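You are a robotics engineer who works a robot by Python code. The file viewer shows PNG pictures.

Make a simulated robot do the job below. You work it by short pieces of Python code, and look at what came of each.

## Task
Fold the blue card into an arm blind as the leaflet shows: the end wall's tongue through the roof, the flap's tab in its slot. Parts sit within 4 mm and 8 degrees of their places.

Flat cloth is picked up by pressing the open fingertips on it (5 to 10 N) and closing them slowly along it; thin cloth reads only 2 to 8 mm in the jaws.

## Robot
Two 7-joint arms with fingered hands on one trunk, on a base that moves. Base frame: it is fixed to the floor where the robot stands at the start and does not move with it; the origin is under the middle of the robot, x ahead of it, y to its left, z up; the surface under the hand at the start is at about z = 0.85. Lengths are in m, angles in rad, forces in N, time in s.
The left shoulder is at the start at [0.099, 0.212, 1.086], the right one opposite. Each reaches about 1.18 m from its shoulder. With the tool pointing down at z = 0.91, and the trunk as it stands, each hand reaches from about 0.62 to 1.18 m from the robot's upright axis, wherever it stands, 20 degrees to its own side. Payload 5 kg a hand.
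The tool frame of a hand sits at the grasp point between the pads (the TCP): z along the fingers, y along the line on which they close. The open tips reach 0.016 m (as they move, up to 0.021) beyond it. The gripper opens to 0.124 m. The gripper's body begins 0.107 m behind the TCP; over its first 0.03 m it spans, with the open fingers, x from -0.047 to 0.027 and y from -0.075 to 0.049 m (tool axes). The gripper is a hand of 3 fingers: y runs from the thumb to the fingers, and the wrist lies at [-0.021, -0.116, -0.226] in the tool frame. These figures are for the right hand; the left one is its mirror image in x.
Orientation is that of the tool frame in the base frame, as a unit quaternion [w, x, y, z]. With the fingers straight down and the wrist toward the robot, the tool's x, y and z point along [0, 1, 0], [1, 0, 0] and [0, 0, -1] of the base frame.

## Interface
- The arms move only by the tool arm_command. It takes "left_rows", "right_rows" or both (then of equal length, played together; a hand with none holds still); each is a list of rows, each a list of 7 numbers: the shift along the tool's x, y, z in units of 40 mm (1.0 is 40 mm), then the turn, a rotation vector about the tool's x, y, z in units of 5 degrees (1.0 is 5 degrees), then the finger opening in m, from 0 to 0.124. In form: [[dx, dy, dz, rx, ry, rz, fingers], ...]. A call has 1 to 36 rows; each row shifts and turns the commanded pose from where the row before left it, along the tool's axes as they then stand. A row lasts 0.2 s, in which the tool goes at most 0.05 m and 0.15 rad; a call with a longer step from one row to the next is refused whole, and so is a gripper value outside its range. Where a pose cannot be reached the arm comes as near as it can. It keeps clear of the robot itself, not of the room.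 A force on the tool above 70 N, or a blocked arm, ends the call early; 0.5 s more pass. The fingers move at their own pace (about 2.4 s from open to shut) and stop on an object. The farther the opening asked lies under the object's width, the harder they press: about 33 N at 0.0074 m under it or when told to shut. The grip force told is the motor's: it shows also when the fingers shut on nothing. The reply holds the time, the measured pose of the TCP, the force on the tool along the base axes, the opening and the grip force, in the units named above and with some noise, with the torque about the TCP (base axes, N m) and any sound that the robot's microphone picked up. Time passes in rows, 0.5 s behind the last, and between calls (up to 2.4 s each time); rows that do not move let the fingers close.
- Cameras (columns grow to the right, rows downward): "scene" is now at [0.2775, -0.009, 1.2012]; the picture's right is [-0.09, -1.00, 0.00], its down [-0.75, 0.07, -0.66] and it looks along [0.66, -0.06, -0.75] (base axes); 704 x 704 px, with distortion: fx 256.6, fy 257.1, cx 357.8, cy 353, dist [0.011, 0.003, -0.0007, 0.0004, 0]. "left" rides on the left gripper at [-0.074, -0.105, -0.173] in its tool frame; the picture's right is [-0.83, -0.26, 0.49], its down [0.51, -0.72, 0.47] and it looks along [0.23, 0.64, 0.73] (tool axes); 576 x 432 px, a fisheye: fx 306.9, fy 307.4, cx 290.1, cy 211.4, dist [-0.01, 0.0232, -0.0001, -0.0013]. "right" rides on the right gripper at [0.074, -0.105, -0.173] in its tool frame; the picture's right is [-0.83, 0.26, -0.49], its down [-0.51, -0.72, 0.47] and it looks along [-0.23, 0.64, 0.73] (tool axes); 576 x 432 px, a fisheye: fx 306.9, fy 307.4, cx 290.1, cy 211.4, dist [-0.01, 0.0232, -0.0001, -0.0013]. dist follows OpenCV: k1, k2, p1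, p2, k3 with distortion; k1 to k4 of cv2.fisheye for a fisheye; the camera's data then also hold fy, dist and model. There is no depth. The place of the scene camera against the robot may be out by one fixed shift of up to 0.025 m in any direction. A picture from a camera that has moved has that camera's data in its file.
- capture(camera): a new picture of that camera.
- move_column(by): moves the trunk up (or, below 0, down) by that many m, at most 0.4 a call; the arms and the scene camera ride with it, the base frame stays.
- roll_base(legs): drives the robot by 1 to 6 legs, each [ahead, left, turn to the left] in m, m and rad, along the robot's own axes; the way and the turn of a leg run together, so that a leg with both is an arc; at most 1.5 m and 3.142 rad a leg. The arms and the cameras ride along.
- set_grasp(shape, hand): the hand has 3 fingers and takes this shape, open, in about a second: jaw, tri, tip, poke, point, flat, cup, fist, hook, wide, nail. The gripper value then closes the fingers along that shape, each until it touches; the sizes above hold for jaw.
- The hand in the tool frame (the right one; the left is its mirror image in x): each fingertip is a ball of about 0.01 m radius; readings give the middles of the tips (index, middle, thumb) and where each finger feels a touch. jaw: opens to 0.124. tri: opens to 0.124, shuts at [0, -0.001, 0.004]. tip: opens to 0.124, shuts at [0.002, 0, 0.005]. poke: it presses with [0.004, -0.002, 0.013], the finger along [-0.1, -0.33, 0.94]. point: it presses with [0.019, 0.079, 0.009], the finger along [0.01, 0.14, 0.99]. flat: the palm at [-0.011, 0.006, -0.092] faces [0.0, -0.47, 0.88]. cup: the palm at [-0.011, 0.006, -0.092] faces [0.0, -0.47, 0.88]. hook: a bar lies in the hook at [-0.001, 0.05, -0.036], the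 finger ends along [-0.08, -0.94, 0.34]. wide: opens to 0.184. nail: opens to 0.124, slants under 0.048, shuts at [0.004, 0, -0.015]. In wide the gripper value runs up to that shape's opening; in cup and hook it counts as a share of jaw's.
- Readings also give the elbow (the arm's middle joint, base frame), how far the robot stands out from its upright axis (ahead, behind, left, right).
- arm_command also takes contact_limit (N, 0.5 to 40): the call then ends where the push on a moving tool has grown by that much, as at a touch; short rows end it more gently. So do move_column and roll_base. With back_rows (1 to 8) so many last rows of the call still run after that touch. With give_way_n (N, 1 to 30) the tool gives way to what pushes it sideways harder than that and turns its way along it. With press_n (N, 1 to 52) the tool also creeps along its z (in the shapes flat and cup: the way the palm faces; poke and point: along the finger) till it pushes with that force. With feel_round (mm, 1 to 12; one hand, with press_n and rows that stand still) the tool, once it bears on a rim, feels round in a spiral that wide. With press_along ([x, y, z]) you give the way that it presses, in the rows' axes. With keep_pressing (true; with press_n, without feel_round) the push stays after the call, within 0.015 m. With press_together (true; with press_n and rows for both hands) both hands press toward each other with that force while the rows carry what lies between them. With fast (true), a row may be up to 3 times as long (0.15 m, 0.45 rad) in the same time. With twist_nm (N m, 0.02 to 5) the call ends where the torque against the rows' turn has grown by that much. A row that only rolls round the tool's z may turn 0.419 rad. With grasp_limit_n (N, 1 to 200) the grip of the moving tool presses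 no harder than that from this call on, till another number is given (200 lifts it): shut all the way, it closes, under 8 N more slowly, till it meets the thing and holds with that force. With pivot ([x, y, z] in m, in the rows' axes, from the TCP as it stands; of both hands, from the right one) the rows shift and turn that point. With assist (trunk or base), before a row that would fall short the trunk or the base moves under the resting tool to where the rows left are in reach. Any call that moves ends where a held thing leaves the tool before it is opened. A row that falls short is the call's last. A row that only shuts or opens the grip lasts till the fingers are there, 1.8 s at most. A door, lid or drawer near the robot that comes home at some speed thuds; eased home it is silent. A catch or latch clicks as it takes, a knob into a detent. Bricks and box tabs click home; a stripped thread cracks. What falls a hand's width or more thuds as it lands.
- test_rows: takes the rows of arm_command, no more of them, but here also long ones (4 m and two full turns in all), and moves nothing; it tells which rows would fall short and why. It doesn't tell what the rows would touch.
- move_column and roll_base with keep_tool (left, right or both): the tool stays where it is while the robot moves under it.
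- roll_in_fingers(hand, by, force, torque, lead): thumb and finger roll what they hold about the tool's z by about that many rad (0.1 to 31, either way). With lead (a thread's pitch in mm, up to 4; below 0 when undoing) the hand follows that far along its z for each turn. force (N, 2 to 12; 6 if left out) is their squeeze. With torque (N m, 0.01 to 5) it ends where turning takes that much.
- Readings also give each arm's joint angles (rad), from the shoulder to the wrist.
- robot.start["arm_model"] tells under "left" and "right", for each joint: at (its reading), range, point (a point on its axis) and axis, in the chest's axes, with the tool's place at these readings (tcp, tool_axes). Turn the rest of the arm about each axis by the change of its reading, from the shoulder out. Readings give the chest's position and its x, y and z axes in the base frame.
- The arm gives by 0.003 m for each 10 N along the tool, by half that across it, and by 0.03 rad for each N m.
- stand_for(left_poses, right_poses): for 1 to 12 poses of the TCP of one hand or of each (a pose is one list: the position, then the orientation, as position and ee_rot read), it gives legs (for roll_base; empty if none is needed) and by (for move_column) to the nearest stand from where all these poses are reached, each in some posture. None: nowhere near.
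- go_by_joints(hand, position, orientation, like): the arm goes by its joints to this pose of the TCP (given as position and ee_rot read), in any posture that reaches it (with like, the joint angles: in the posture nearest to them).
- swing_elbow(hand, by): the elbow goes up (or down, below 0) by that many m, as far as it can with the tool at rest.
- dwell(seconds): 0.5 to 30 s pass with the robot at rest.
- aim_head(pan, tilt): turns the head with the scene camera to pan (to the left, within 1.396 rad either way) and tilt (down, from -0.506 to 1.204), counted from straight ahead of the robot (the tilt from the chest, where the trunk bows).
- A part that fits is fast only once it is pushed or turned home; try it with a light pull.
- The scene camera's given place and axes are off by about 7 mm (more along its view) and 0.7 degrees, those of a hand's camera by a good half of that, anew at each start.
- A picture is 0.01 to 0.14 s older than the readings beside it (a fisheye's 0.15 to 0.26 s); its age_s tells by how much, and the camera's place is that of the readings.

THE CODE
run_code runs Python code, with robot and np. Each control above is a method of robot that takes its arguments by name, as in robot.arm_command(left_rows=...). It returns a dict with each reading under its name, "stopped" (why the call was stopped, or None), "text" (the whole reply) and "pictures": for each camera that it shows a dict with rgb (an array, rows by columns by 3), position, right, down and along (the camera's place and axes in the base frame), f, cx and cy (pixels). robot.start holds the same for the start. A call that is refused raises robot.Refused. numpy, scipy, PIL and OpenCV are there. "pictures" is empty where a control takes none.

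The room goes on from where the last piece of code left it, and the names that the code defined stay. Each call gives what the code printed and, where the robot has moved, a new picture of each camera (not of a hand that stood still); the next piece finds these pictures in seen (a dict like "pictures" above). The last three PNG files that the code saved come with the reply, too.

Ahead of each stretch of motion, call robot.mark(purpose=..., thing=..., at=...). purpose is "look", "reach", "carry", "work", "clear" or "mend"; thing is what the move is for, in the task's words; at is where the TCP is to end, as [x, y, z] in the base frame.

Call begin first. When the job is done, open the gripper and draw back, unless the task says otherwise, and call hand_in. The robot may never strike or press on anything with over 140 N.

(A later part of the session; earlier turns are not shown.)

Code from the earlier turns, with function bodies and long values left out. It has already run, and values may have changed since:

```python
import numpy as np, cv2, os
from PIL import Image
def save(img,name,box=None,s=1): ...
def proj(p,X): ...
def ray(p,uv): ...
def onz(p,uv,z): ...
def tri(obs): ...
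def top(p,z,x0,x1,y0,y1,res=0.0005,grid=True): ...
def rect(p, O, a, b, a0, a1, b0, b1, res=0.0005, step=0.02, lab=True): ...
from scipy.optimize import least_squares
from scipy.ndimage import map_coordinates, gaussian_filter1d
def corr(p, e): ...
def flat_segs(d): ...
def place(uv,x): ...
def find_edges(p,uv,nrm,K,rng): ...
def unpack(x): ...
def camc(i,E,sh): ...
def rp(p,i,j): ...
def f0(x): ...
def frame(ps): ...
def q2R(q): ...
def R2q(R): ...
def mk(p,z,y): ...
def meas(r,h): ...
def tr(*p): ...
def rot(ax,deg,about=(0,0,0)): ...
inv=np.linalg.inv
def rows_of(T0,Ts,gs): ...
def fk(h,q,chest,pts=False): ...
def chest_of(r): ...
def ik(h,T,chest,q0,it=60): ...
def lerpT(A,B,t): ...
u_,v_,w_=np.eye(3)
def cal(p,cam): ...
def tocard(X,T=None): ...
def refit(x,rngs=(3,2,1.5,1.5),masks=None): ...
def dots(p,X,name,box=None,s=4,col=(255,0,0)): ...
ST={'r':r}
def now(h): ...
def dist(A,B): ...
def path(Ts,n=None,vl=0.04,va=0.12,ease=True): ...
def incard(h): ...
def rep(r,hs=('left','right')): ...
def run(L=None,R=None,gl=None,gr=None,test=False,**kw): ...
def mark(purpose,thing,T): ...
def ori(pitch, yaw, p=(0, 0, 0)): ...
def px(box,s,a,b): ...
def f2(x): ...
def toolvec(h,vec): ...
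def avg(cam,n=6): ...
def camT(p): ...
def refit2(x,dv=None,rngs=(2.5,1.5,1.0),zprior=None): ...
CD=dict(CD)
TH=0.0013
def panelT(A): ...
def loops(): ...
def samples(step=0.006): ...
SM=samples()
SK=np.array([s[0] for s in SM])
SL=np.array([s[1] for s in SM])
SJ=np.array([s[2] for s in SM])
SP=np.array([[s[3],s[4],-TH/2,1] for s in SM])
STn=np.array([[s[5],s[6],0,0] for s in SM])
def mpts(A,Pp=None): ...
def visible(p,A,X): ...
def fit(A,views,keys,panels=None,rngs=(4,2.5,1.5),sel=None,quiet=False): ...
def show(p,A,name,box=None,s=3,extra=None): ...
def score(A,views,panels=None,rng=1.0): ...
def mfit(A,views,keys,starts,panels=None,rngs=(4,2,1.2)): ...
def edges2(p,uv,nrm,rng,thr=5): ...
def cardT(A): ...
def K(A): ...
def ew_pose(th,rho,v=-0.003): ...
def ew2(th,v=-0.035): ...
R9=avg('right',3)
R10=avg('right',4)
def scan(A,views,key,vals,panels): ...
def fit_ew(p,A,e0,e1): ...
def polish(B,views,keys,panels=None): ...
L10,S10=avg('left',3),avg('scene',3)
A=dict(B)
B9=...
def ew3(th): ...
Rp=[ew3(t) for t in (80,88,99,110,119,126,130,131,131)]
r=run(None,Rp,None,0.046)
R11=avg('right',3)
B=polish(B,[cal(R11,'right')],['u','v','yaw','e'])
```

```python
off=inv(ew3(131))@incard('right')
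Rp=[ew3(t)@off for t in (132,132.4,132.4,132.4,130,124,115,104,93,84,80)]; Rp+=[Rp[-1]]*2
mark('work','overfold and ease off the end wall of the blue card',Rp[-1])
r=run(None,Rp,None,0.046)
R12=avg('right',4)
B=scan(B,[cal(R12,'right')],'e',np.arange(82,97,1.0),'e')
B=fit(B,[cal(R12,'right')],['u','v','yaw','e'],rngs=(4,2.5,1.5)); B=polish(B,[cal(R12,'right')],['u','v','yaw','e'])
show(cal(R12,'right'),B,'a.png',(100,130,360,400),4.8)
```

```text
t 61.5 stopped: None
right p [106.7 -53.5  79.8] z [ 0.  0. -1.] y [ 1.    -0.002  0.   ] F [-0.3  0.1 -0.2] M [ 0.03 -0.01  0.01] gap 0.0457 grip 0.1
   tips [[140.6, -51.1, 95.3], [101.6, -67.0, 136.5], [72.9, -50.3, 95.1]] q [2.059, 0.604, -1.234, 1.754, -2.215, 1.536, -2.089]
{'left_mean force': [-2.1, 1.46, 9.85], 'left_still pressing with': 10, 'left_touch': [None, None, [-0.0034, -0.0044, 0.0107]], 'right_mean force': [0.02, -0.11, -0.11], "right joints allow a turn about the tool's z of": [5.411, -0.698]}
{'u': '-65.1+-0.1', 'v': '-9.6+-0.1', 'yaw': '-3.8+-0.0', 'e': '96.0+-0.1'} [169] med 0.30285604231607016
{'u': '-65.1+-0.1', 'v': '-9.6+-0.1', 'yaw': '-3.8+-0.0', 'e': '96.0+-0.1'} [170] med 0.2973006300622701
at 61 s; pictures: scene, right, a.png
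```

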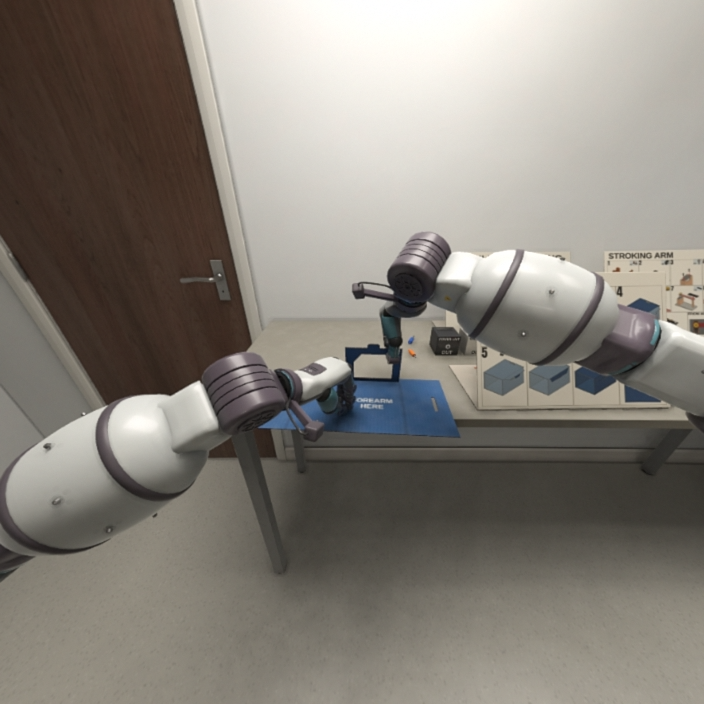

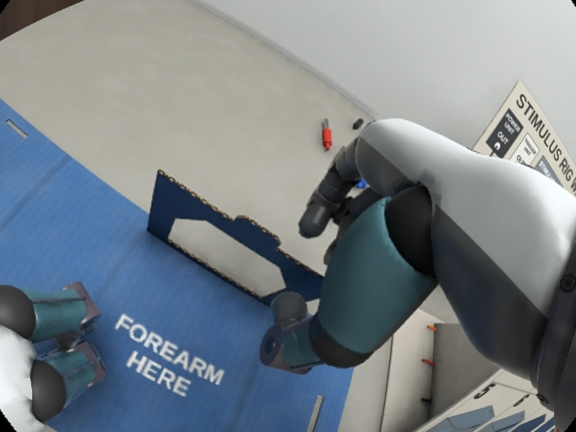

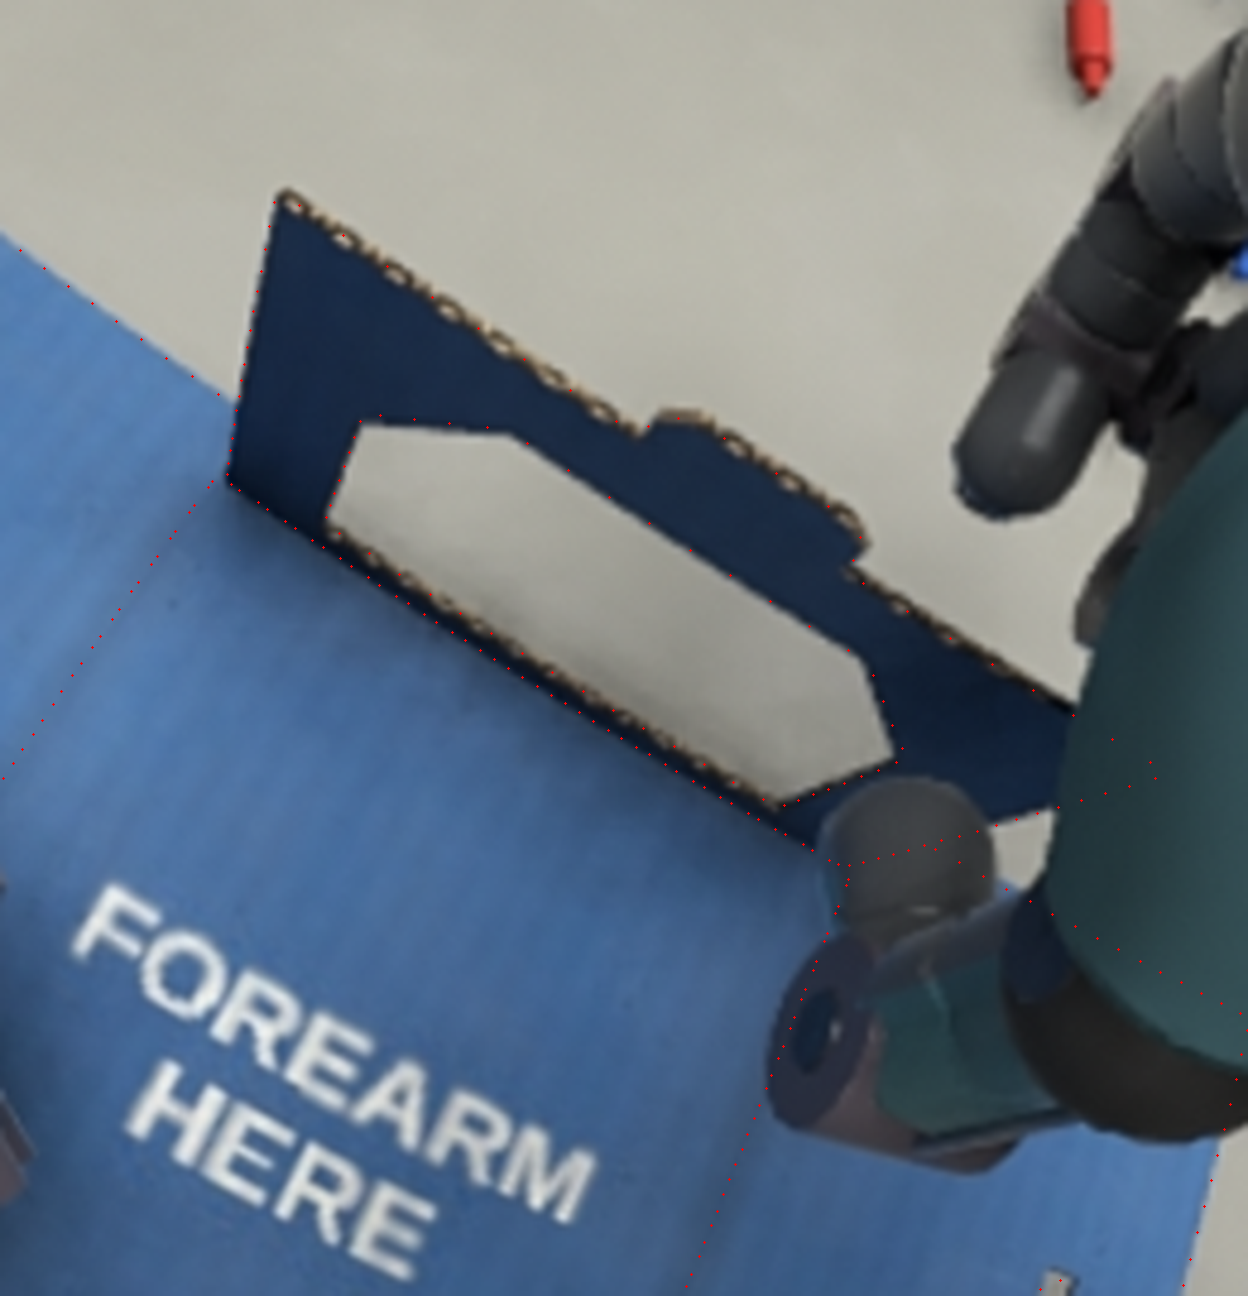

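```python
A=dict(B); A.update(u=-65.3,v=-9.8,yaw=-3.8)
Cth=np.array([0.0031,-0.0338,-0.0153])
def ewT(th,v=-0.035):
    t=np.radians(th); d=np.array([np.cos(t),0,np.sin(t)]); n=np.array([-np.sin(t),0,np.cos(t)])
    C=np.array([CD['De'],v,-TH/2])+(0.096+0.0107*np.radians(th-96))*d+0.0107*n
    C=(K(A)@np.r_[C,1])[:3]; T=ori(0,0); T[:3,3]=C-T[:3,:3]@Cth; return T
Rmid=ori(0,0,(0.1135,-0.0535,0.080))
Rp=[ewT(t) for t in (102,94,84,75,71,70)]+[ewT(70)]*8+[ewT(t) for t in (73,80,89,97)]+[Rmid]*3
mark('mend','end wall of the blue card',Rp[-1])
r=run(None,Rp,None,0.046)
R12=avg('right',4)
B=scan(B,[cal(R12,'right')],'e',np.arange(82,99,1.0),'e')
B=fit(B,[cal(R12,'right')],['u','v','yaw','e'],rngs=(4,2.5,1.5)); B=polish(B,[cal(R12,'right')],['u','v','yaw','e'])
show(cal(R12,'right'),B,'a.png',(100,130,360,400),4.8)
```

```text
t 65.7 stopped: None
right p [115.3 -52.9  79.6] z [ 0.002 -0.001 -1.   ] y [1.    0.008 0.002] F [-0.1 -1.2 -0.3] M [ 0.02 -0.   -0.01] gap 0.0457 grip 0.1
   tips [[149.1, -50.1, 95.1], [110.2, -66.4, 136.3], [81.4, -50.1, 94.8]] q [2.063, 0.599, -1.229, 1.731, -2.215, 1.524, -2.112]
{'left_mean force': [-1.21, 1.04, 9.24], 'left_still pressing with': 10, 'left_touch': [None, None, [-0.0034, -0.0039, 0.0103]], 'right_mean force': [-0.63, -0.06, 0.29], "right joints allow a turn about the tool's z of": [5.411, -0.698]}
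{'u': '-67.8+-0.1', 'v': '-9.2+-0.1', 'yaw': '-3.9+-0.0', 'e': '80.8+-0.1'} [211] med 0.3257524866018373
{'u': '-67.8+-0.1', 'v': '-9.2+-0.1', 'yaw': '-3.9+-0.0', 'e': '80.8+-0.1'} [212] med 0.3384545438543482
at 66 s; pictures: scene, right, a.png
```

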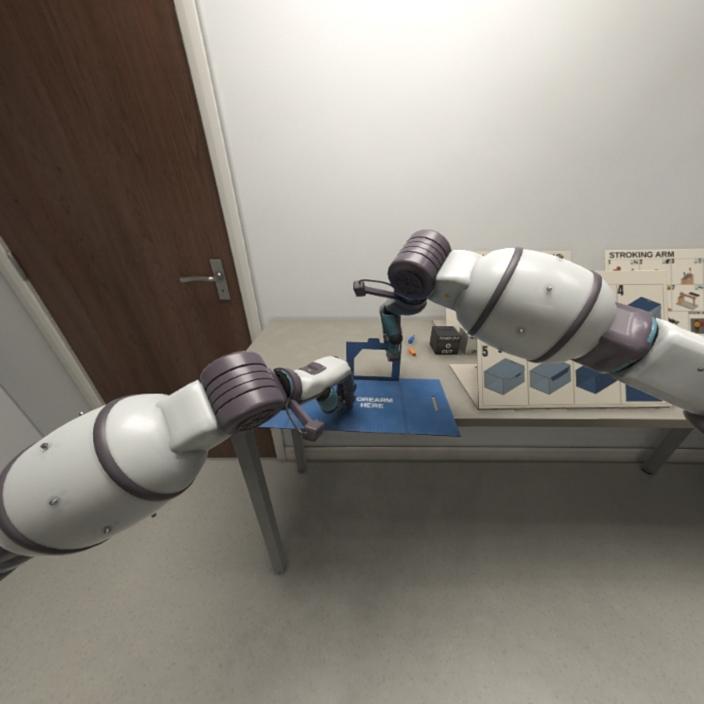

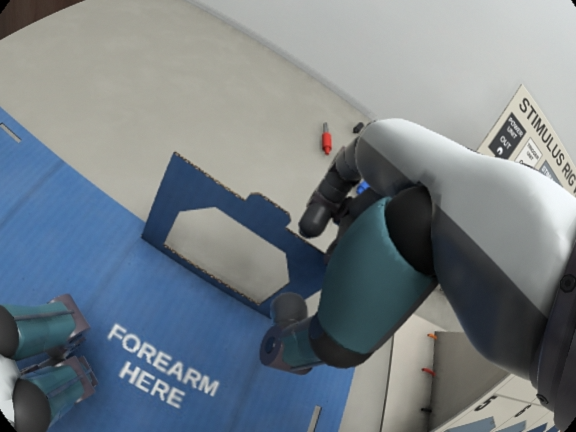

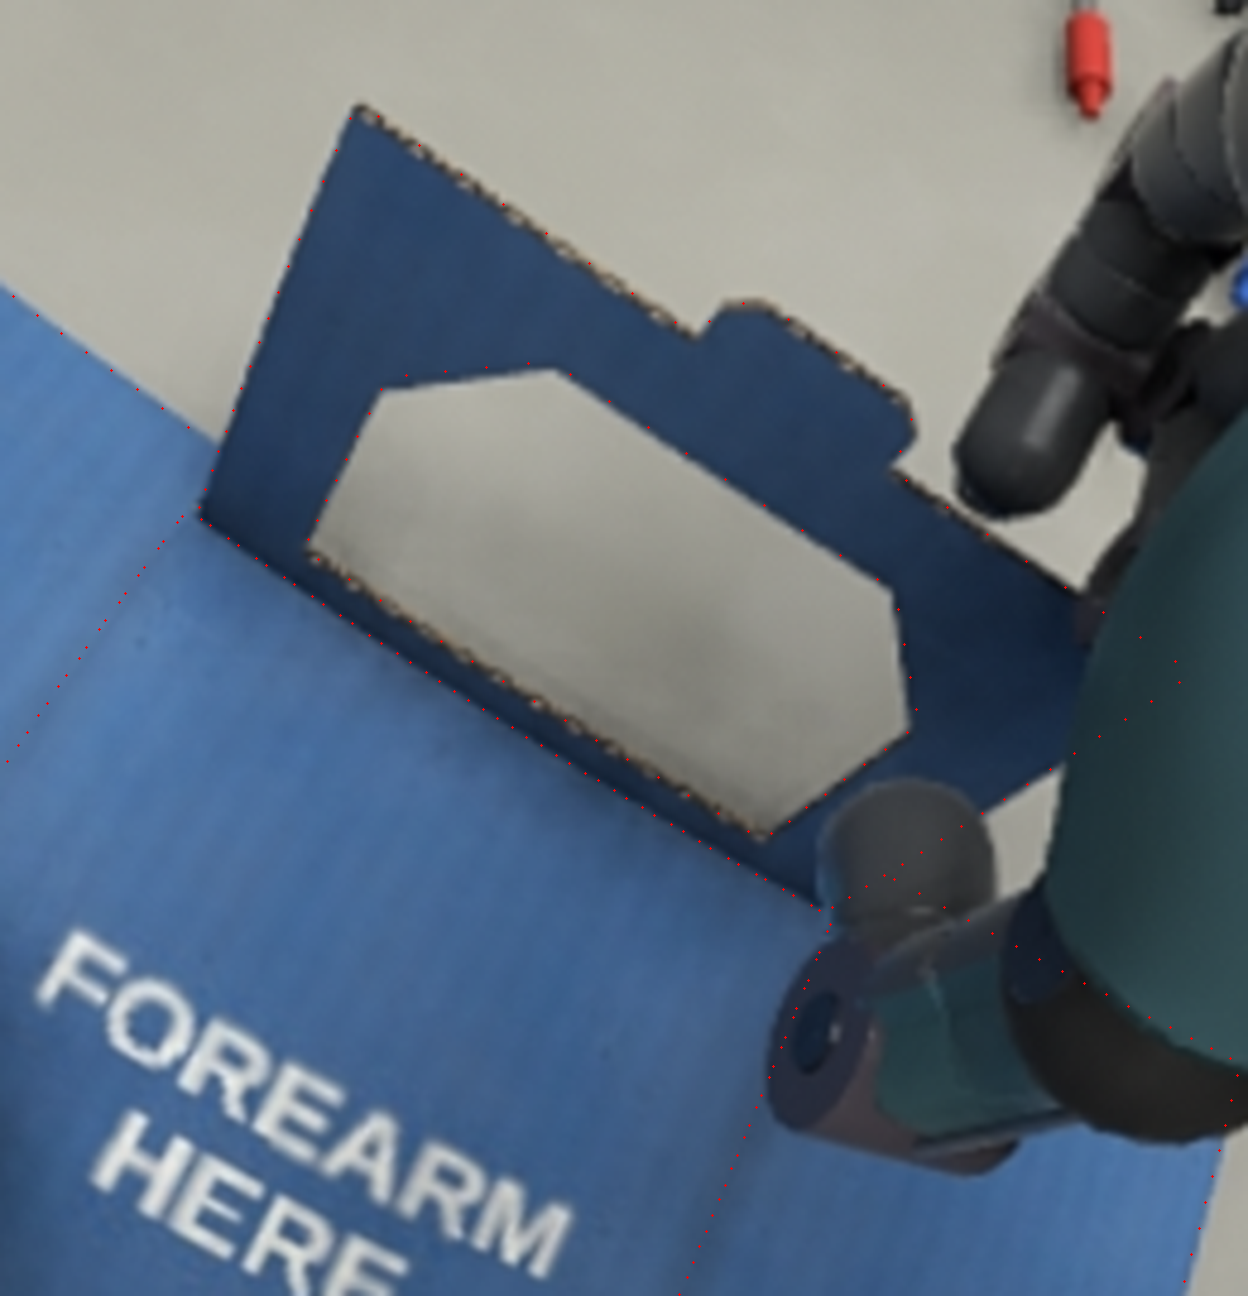

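```python
A=dict(B); A.update(u=-66.8)
Cidx=np.array([0.0027,0.0334,-0.0150])
Rp=[ew3(t) for t in (80,85,88.5,90,90)]
mark('mend','end wall of the blue card',Rp[-1])
r=run(None,Rp,None,0.046)
def ewmeas(B,lo=78,hi=101,name='a.png'):
    p=cal(avg('right',4),'right')
    B=scan(B,[p],'e',np.arange(lo,hi,1.0),'e')
    B=fit(B,[p],['u','v','yaw','e'],rngs=(4,2.5,1.5),quiet=True); B=polish(B,[p],['u','v','yaw','e'])
    show(p,B,name,(100,130,360,400),4.8); return B
B=ewmeas(B)
Rp=[ew3(t) for t in (88,84,81,80,80)]
r=run(None,Rp,None,0.046)
B=ewmeas(B,name='b.png')
```

```text
t 66.8 stopped: None
right p [ 88.  -54.5  82.3] z [-0.001 -0.002 -1.   ] y [ 1.    -0.004 -0.001] F [-0.4  0.4 -0.3] M [ 0.02 -0.    0.  ] gap 0.0457 grip 0.1
   tips [[122.0, -52.1, 97.7], [83.0, -67.8, 139.0], [54.3, -51.2, 97.6]] q [2.061, 0.623, -1.225, 1.812, -2.208, 1.566, -2.059]
{'left_still pressing with': 10, 'left_touch': [None, None, [-0.0023, -0.0043, 0.0101]], "right joints allow a turn about the tool's z of": [5.411, -0.698]}
{'u': '-66.9+-0.1', 'v': '-11.0+-0.1', 'yaw': '-3.9+-0.0', 'e': '89.6+-0.1'} [234] med 0.3391067835607129
t 67.9 stopped: None
right p [103.8 -51.6  78.6] z [-0.003 -0.    -1.   ] y [ 1.    -0.004 -0.003] F [ 0.  -0.3  0.6] M [-0.   -0.02 -0.01] gap 0.0457 grip 0.1
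   tips [[137.7, -49.2, 94.0], [98.8, -65.0, 135.3], [70.0, -48.3, 94.0]] q [2.063, 0.604, -1.23, 1.761, -2.211, 1.546, -2.084]
{'left_still pressing with': 10, 'left_touch': [None, None, [-0.0025, -0.0039, 0.0097]], "right joints allow a turn about the tool's z of": [5.411, -0.698]}
{'u': '-64.7+-0.1', 'v': '-10.2+-0.1', 'yaw': '-3.9+-0.0', 'e': '100.5+-0.1'} [168] med 0.3288678699349558
at 68 s; pictures: scene, right, a.png, b.png
```

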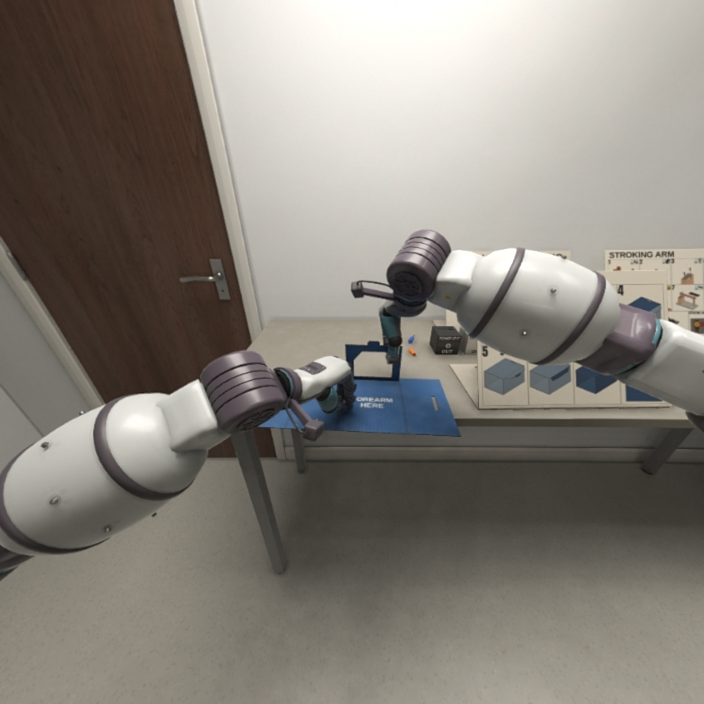

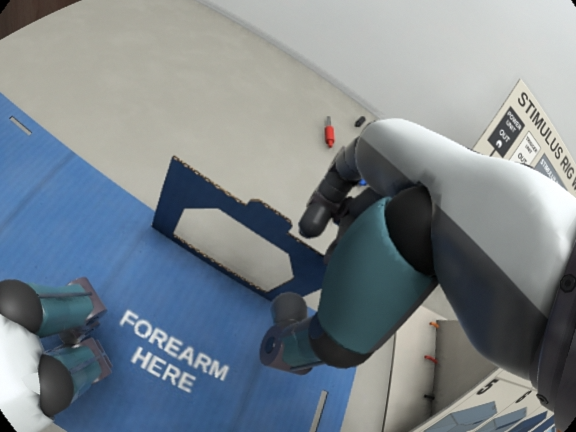

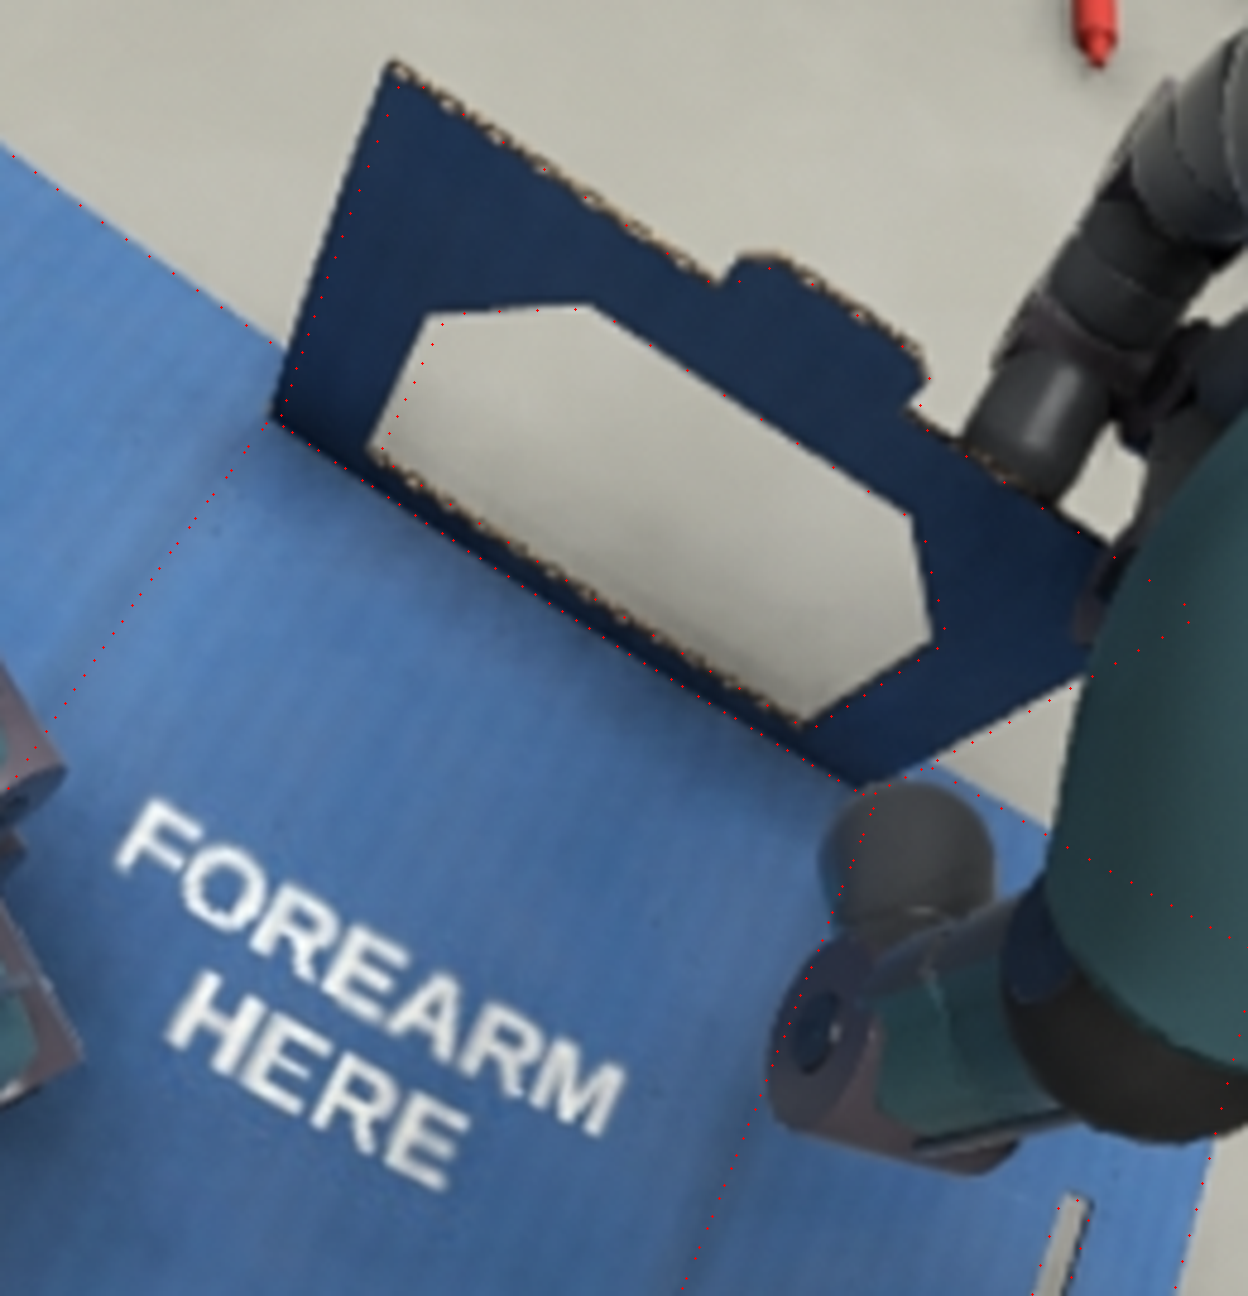

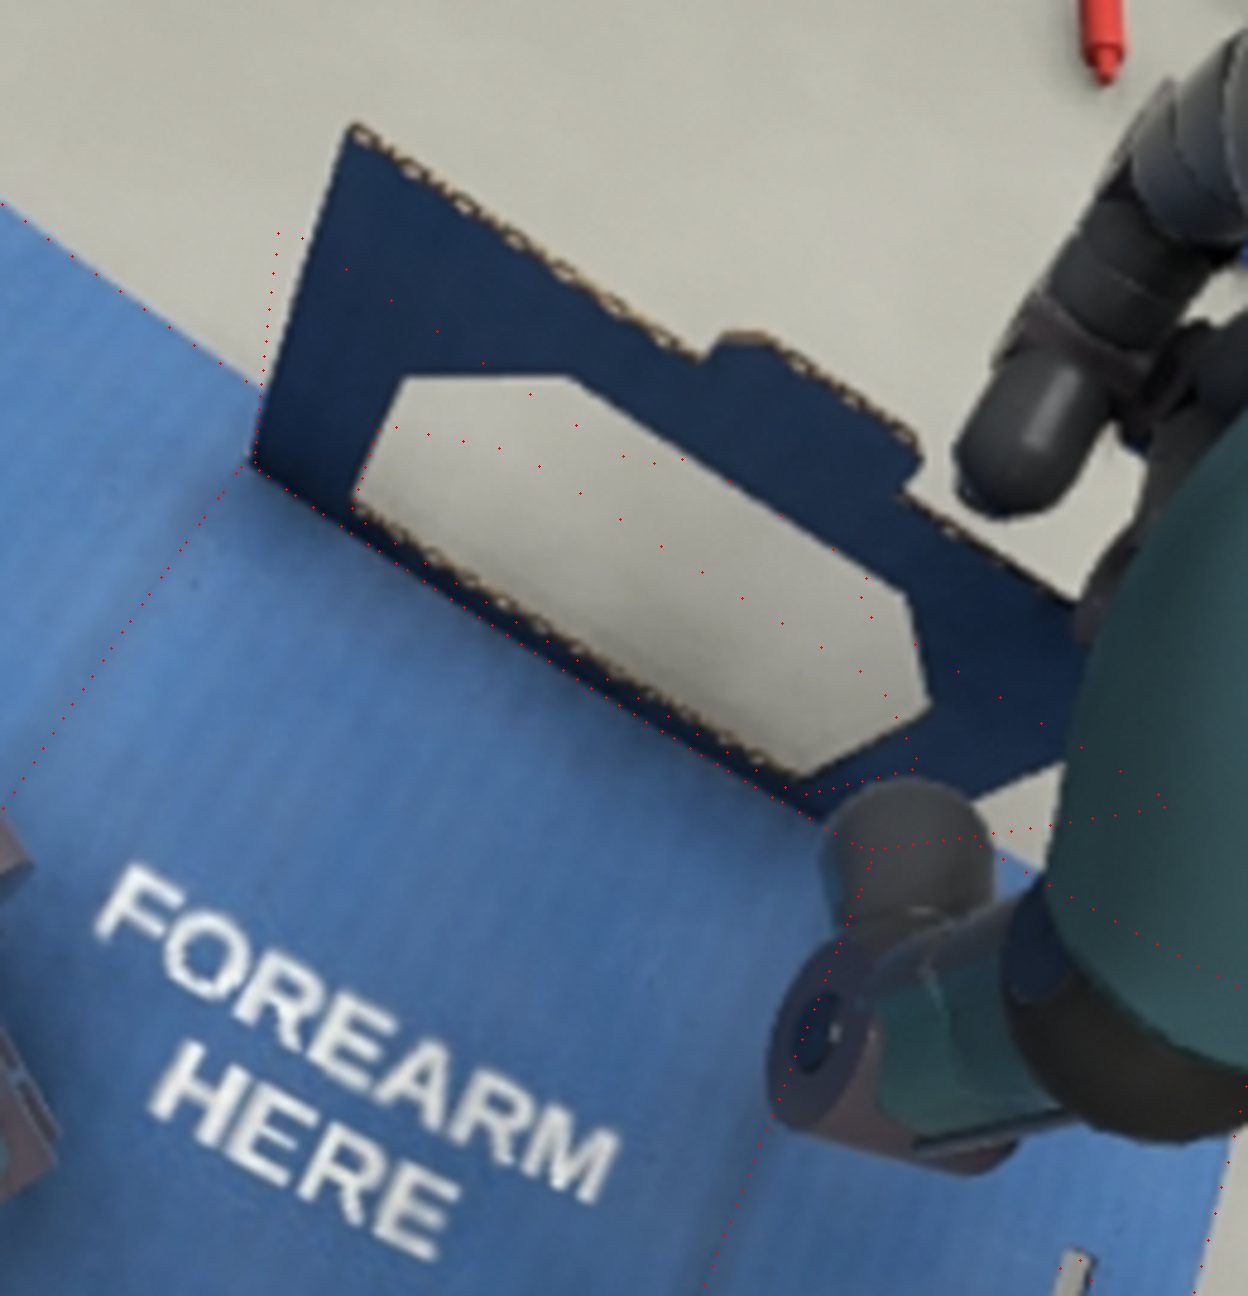

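```python
R13=avg('right',6); p=cal(R13,'right')
B=mfit({**A,'u':-66,'v':-10,'yaw':-3.9},[p],['u','v','yaw','e'],[dict(e=e_,v=v0) for e_ in (85,87,89) for v0 in (-10.5,-9)],rngs=(4,2.5,1.5))
B6=fit({**B,'w':0,'roll':0,'pitch':0},[p],['u','v','w','yaw','roll','pitch','e'],rngs=(2,1.5))
show(p,B,'a.png',(100,130,360,400),4.8)
```

```text
score 142
{'u': '-64.6+-0.1', 'v': '-8.7+-0.1', 'yaw': '-3.9+-0.0', 'e': '91.2+-0.1'} [203] med 0.31178361990758663
{'u': '-65.0+-0.1', 'v': '-8.8+-0.1', 'w': '2.2+-0.7', 'yaw': '-3.9+-0.1', 'roll': '-0.1+-0.1', 'pitch': '0.4+-0.3', 'e': '91.6+-0.3'} [218] med 0.2921420755825348
at 68 s; pictures: a.png
```

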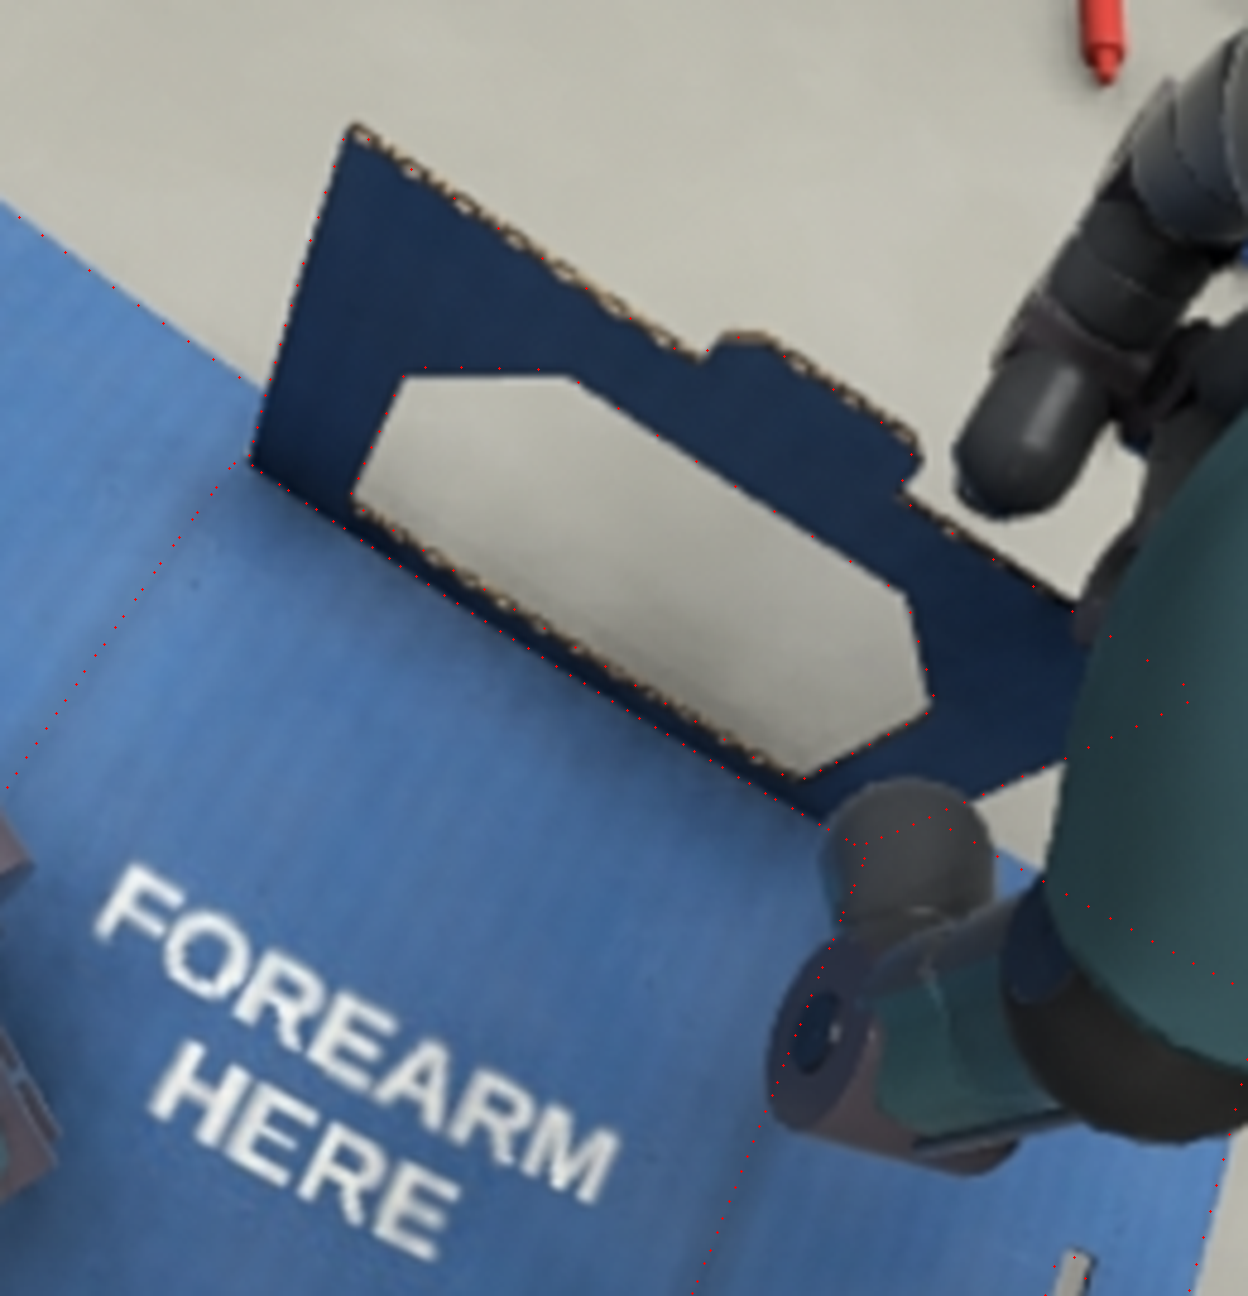

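```python
def rebuild():
    global SM,SK,SL,SJ,SP,STn,SO
    SM=samples(); SK=np.array([s[0] for s in SM]); SL=np.array([s[1] for s in SM]); SJ=np.array([s[2] for s in SM]); SP=np.array([[s[3],s[4],-TH/2,1] for s in SM]); STn=np.array([[s[5],s[6],0,0] for s in SM])
    SO=np.zeros_like(STn); LP=loops()
    for i,s in enumerate(SM):
        n=np.array([-s[6],s[5]]); pol=np.array(LP[s[0]][s[1]],np.float32)*1000; q=(np.array(s[3:5])+n*5e-4)*1000
        ins=cv2.pointPolygonTest(pol,(float(q[0]),float(q[1])),False)>0
        SO[i,:2]=(-n if ins else n)*(1 if s[1]==0 else -1)
rebuild()
def sil_edges(p,uv,n,rng):
    # n points out of the card; only against a background that is not blue
    im=p['f32'];H,Wd=im.shape[:2]; s=np.arange(-rng-3,rng+3.01,0.1); out=np.full(len(uv),np.nan)
    for i in range(len(uv)):
        if not(6<uv[i,0]<Wd-6 and 6<uv[i,1]<H-6): continue
        tg=np.array([-n[i,1],n[i,0]]); q=uv[i]+s[:,None,None]*n[i]+np.array([-1.5,0,1.5])[None,:,None]*tg
        pr=np.stack([map_coordinates(im[...,c],[q[...,1],q[...,0]],order=1,mode='nearest').mean(1) for c in range(3)],1)
        bl=(pr[:,2]-pr[:,0])/(pr.sum(1)+10)*300
        if bl[-1]>8 or pr[-1,0]<95 or bl[:15].max()<30: continue
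        r=pr[:,0]; bg=r[-8:].mean(); j=len(r)-1; fg=r[:-25].min(); lev=(bg+np.percentile(r[:len(r)//2],50))/2
        while j>0 and r[j]>lev: j-=1
        if abs(s[j])<=rng and bg-fg>35: out[i]=s[j]+0.05
    return out
def fit2(A,views,keys,panels=None,rngs=(2.5,1.5),quiet=False,pri=None):
    A=dict(A); A.setdefault('th',2.0); use=np.ones(len(SK),bool) if panels is None else np.isin(SK,list(panels)); use=use&(SK!='b')|((SK=='b')&(SJ==0)&use)
    a0=np.array([A[k] for k in keys],float); sg=np.array([(pri or {}).get(k,20) for k in keys])
    def pts(A,sg_):
        Pp=SP.copy(); Pp[:,2]=-TH/2+sg_*A['th']/2000
        return mpts({**A,'w':A.get('w',0)+TH*500-A['th']/2},Pp)
    for rng in rngs:
        obs=[]
        for p in views:
            X=pts(A,0);uv=proj(p,X);t=proj(p,X+mpts(A,SP+STn*1e-3)-mpts(A))-uv;t/=np.linalg.norm(t,axis=1,keepdims=True);n=np.stack([-t[:,1],t[:,0]],1)
            o=proj(p,X+mpts(A,SP+SO*1e-3)-mpts(A))-uv; n*=np.sign((o*n).sum(1))[:,None]
            sg_=np.sign(((proj(p,pts(A,1))-uv)*n).sum(1)); uv=proj(p,pts(A,sg_))
            u2=use&visible(p,A,mpts(A)); s=np.full(len(X),np.nan);s[u2]=sil_edges(p,uv[u2],n[u2],rng);ok=~np.isnan(s);obs.append((ok,(uv+n*s[:,None])[ok],n[ok],sg_))
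        def f(y):
            B={**A,**dict(zip(keys,y))}
            return np.r_[np.concatenate([((proj(p,pts(B,sg_)[ok])-m)*n).sum(1) for p,(ok,m,n,sg_) in zip(views,obs)])/0.4,(y-a0)/sg]
        sol=least_squares(f,[A[k] for k in keys],loss='cauchy');A.update(zip(keys,map(float,sol.x)))
    if not quiet:
        sd=np.sqrt(np.diag(np.linalg.inv(sol.jac.T@sol.jac+1e-6*np.eye(len(keys)))))
        print({k:f'{A[k]:.1f}+-{s:.1f}' for k,s in zip(keys,sd)},[int(o[0].sum()) for o in obs],'med',round(np.median(np.abs(sol.fun))*.4,2))
    return A
for th_ in (1.5,2,2.5,3): fit2({**B,'th':th_},[p],['u','v','yaw','e'])
B7=fit2({**B,'th':2},[p],['u','v','yaw','e','th'])
B7=fit2({**B,'th':2,'w':0,'roll':0,'pitch':0},[p],['u','v','w','yaw','roll','pitch','e','th'],pri=dict(w=1,roll=.15,pitch=.15))
S13=avg('scene',8); fit2({**B,'th':2},[cal(S13,'scene')],['u','v','yaw','e'],rngs=(1.5,1))
im=rect(p,(cardT(B)@panelT(B)['e']@np.array([CD['De']+CD['he'],0,-TH/2,1]))[:3],cardT(B)[:3,0],cardT(B)[:3,1],-0.008,0.008,0.02,0.075,res=0.00005,step=0.002); Image.fromarray(im).save('a.png')
```

```text
{'u': '-64.3+-0.1', 'v': '-9.3+-0.1', 'yaw': '-3.7+-0.0', 'e': '91.1+-0.1'} [148] med 0.29
{'u': '-64.2+-0.2', 'v': '-9.4+-0.1', 'yaw': '-3.7+-0.0', 'e': '91.2+-0.1'} [142] med 0.26
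{'u': '-64.2+-0.2', 'v': '-9.5+-0.1', 'yaw': '-3.7+-0.1', 'e': '91.2+-0.1'} [142] med 0.24
{'u': '-64.3+-0.2', 'v': '-9.5+-0.1', 'yaw': '-3.7+-0.1', 'e': '91.1+-0.1'} [132] med 0.23
{'u': '-64.4+-0.1', 'v': '-9.2+-0.1', 'yaw': '-3.8+-0.0', 'e': '91.1+-0.1', 'th': '1.3+-0.2'} [147] med 0.24
{'u': '-64.5+-0.2', 'v': '-9.3+-0.1', 'w': '0.6+-0.5', 'yaw': '-3.7+-0.1', 'roll': '0.0+-0.1', 'pitch': '0.0+-0.1', 'e': '91.3+-0.2', 'th': '1.2+-0.1'} [144] med 0.14
{'u': '-66.3+-0.4', 'v': '-9.3+-0.2', 'yaw': '-3.4+-0.2', 'e': '90.8+-0.5'} [107] med 0.07
at 68 s; pictures: a.png
```

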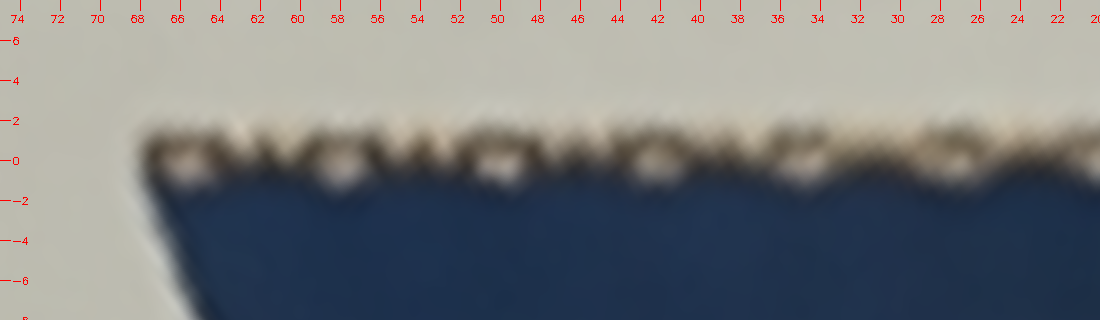

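```python
ims=[]
for pp,B0 in ((R11,dict(B,u=-65.3,v=-11,yaw=-3.7,e=132)),(R13,B),(R10,dict(B,u=-65.9,v=-8.6,e=84.6))):
    pc=cal(pp,'right'); Bq=fit2({**B0,'th':2},[pc],['u','v','yaw'],panels='lor',quiet=True); Tc=cardT(Bq)
    ims.append(rect(pc,Tc[:3,3],Tc[:3,0],Tc[:3,1],0.170,0.198,0.215,0.275,res=0.00007,step=0.004))
    us=np.arange(0.168,0.2,0.0002); vs=np.arange(0.233,0.255,0.001)
    X=np.stack(np.broadcast_arrays(us[:,None],vs[None,:],0.,1.),-1)@Tc.T; uv=proj(pc,X[...,:3])
    f=pc['f32']; pr=np.stack([map_coordinates(f[...,c],[uv[...,1],uv[...,0]],order=1).mean(1) for c in range(3)],1); bl=(pr[:,2]-pr[:,0])/(pr.sum(1))
    lev=(bl[:10].mean()+bl[-10:].mean())/2; cr=np.where(np.diff(np.sign(bl-lev)))[0]; print((us[cr]*1000).round(1))
Image.fromarray(np.concatenate(ims,0)).save('a.png')
```

```text
[176.8 181.  193. ]
[176.8 181.2 193. ]
[176.8 181.2 193. ]
at 68 s; pictures: a.png
```

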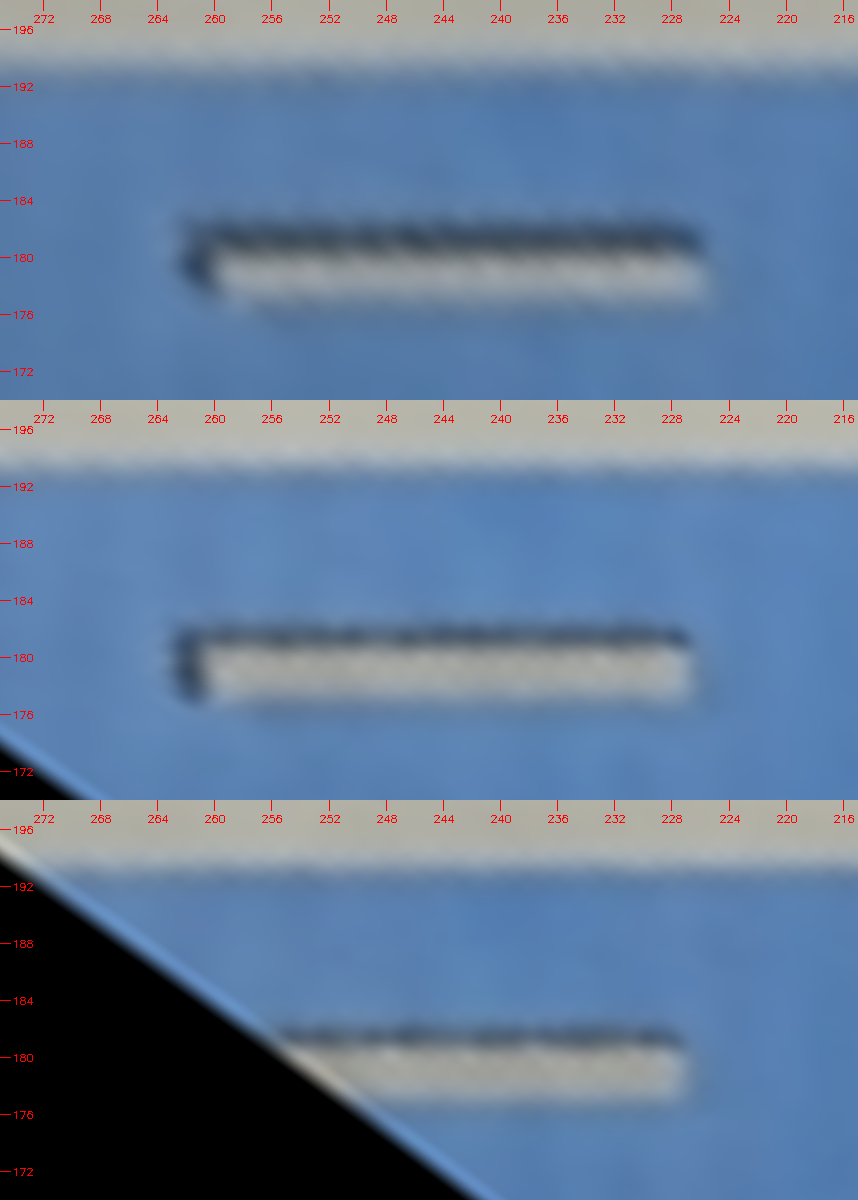

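```python
CD.update(rs0=.1772,rs1=.1827); rebuild()
A=dict(B,u=-64.6,v=-9.3,yaw=-3.75,th=2.0)
Rp=[ewT(t) for t in (104,97,93,91.5,90.8,90.8,90.8)]
mark('mend','end wall of the blue card',Rp[-1])
r=run(None,Rp,None,0.046)
def ewm(B,name='a.png'):
    p=cal(avg('right',5),'right')
    B=mfit(B,[p],['u','v','yaw','e'],[dict(e=B['e']+a) for a in (-2,0)],rngs=(4,2.5,1.5))
    B=fit2(B,[p],['u','v','yaw','e']); show(p,B,name,(100,130,360,400),4.8); return B
B=ewm(A)
```

```text
t 69.4 stopped: None
right p [135.4 -52.8  79.9] z [-0.002  0.001 -1.   ] y [ 1.     0.008 -0.002] F [ 0.3 -1.3  0.4] M [ 0.04 -0.01 -0.01] gap 0.0457 grip 0.1
   tips [[169.3, -50.1, 95.3], [130.5, -66.4, 136.6], [101.6, -50.0, 95.2]] q [2.07, 0.574, -1.234, 1.67, -2.211, 1.504, -2.142]
{'left_mean force': [-2.41, 1.49, 9.77], 'left_still pressing with': 10, 'left_touch': [None, None, [-0.0029, -0.0036, 0.0104]], 'right_mean force': [-0.18, 0.1, -0.34], "right joints allow a turn about the tool's z of": [2.793, -0.698]}
score 95
{'u': '-64.8+-0.1', 'v': '-9.1+-0.1', 'yaw': '-3.6+-0.0', 'e': '90.7+-0.1'} [140] med 0.22992197025185557
{'u': '-65.2+-0.1', 'v': '-9.0+-0.1', 'yaw': '-3.7+-0.0', 'e': '89.8+-0.1'} [112] med 0.17
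at 69 s; pictures: scene, right, a.png
```

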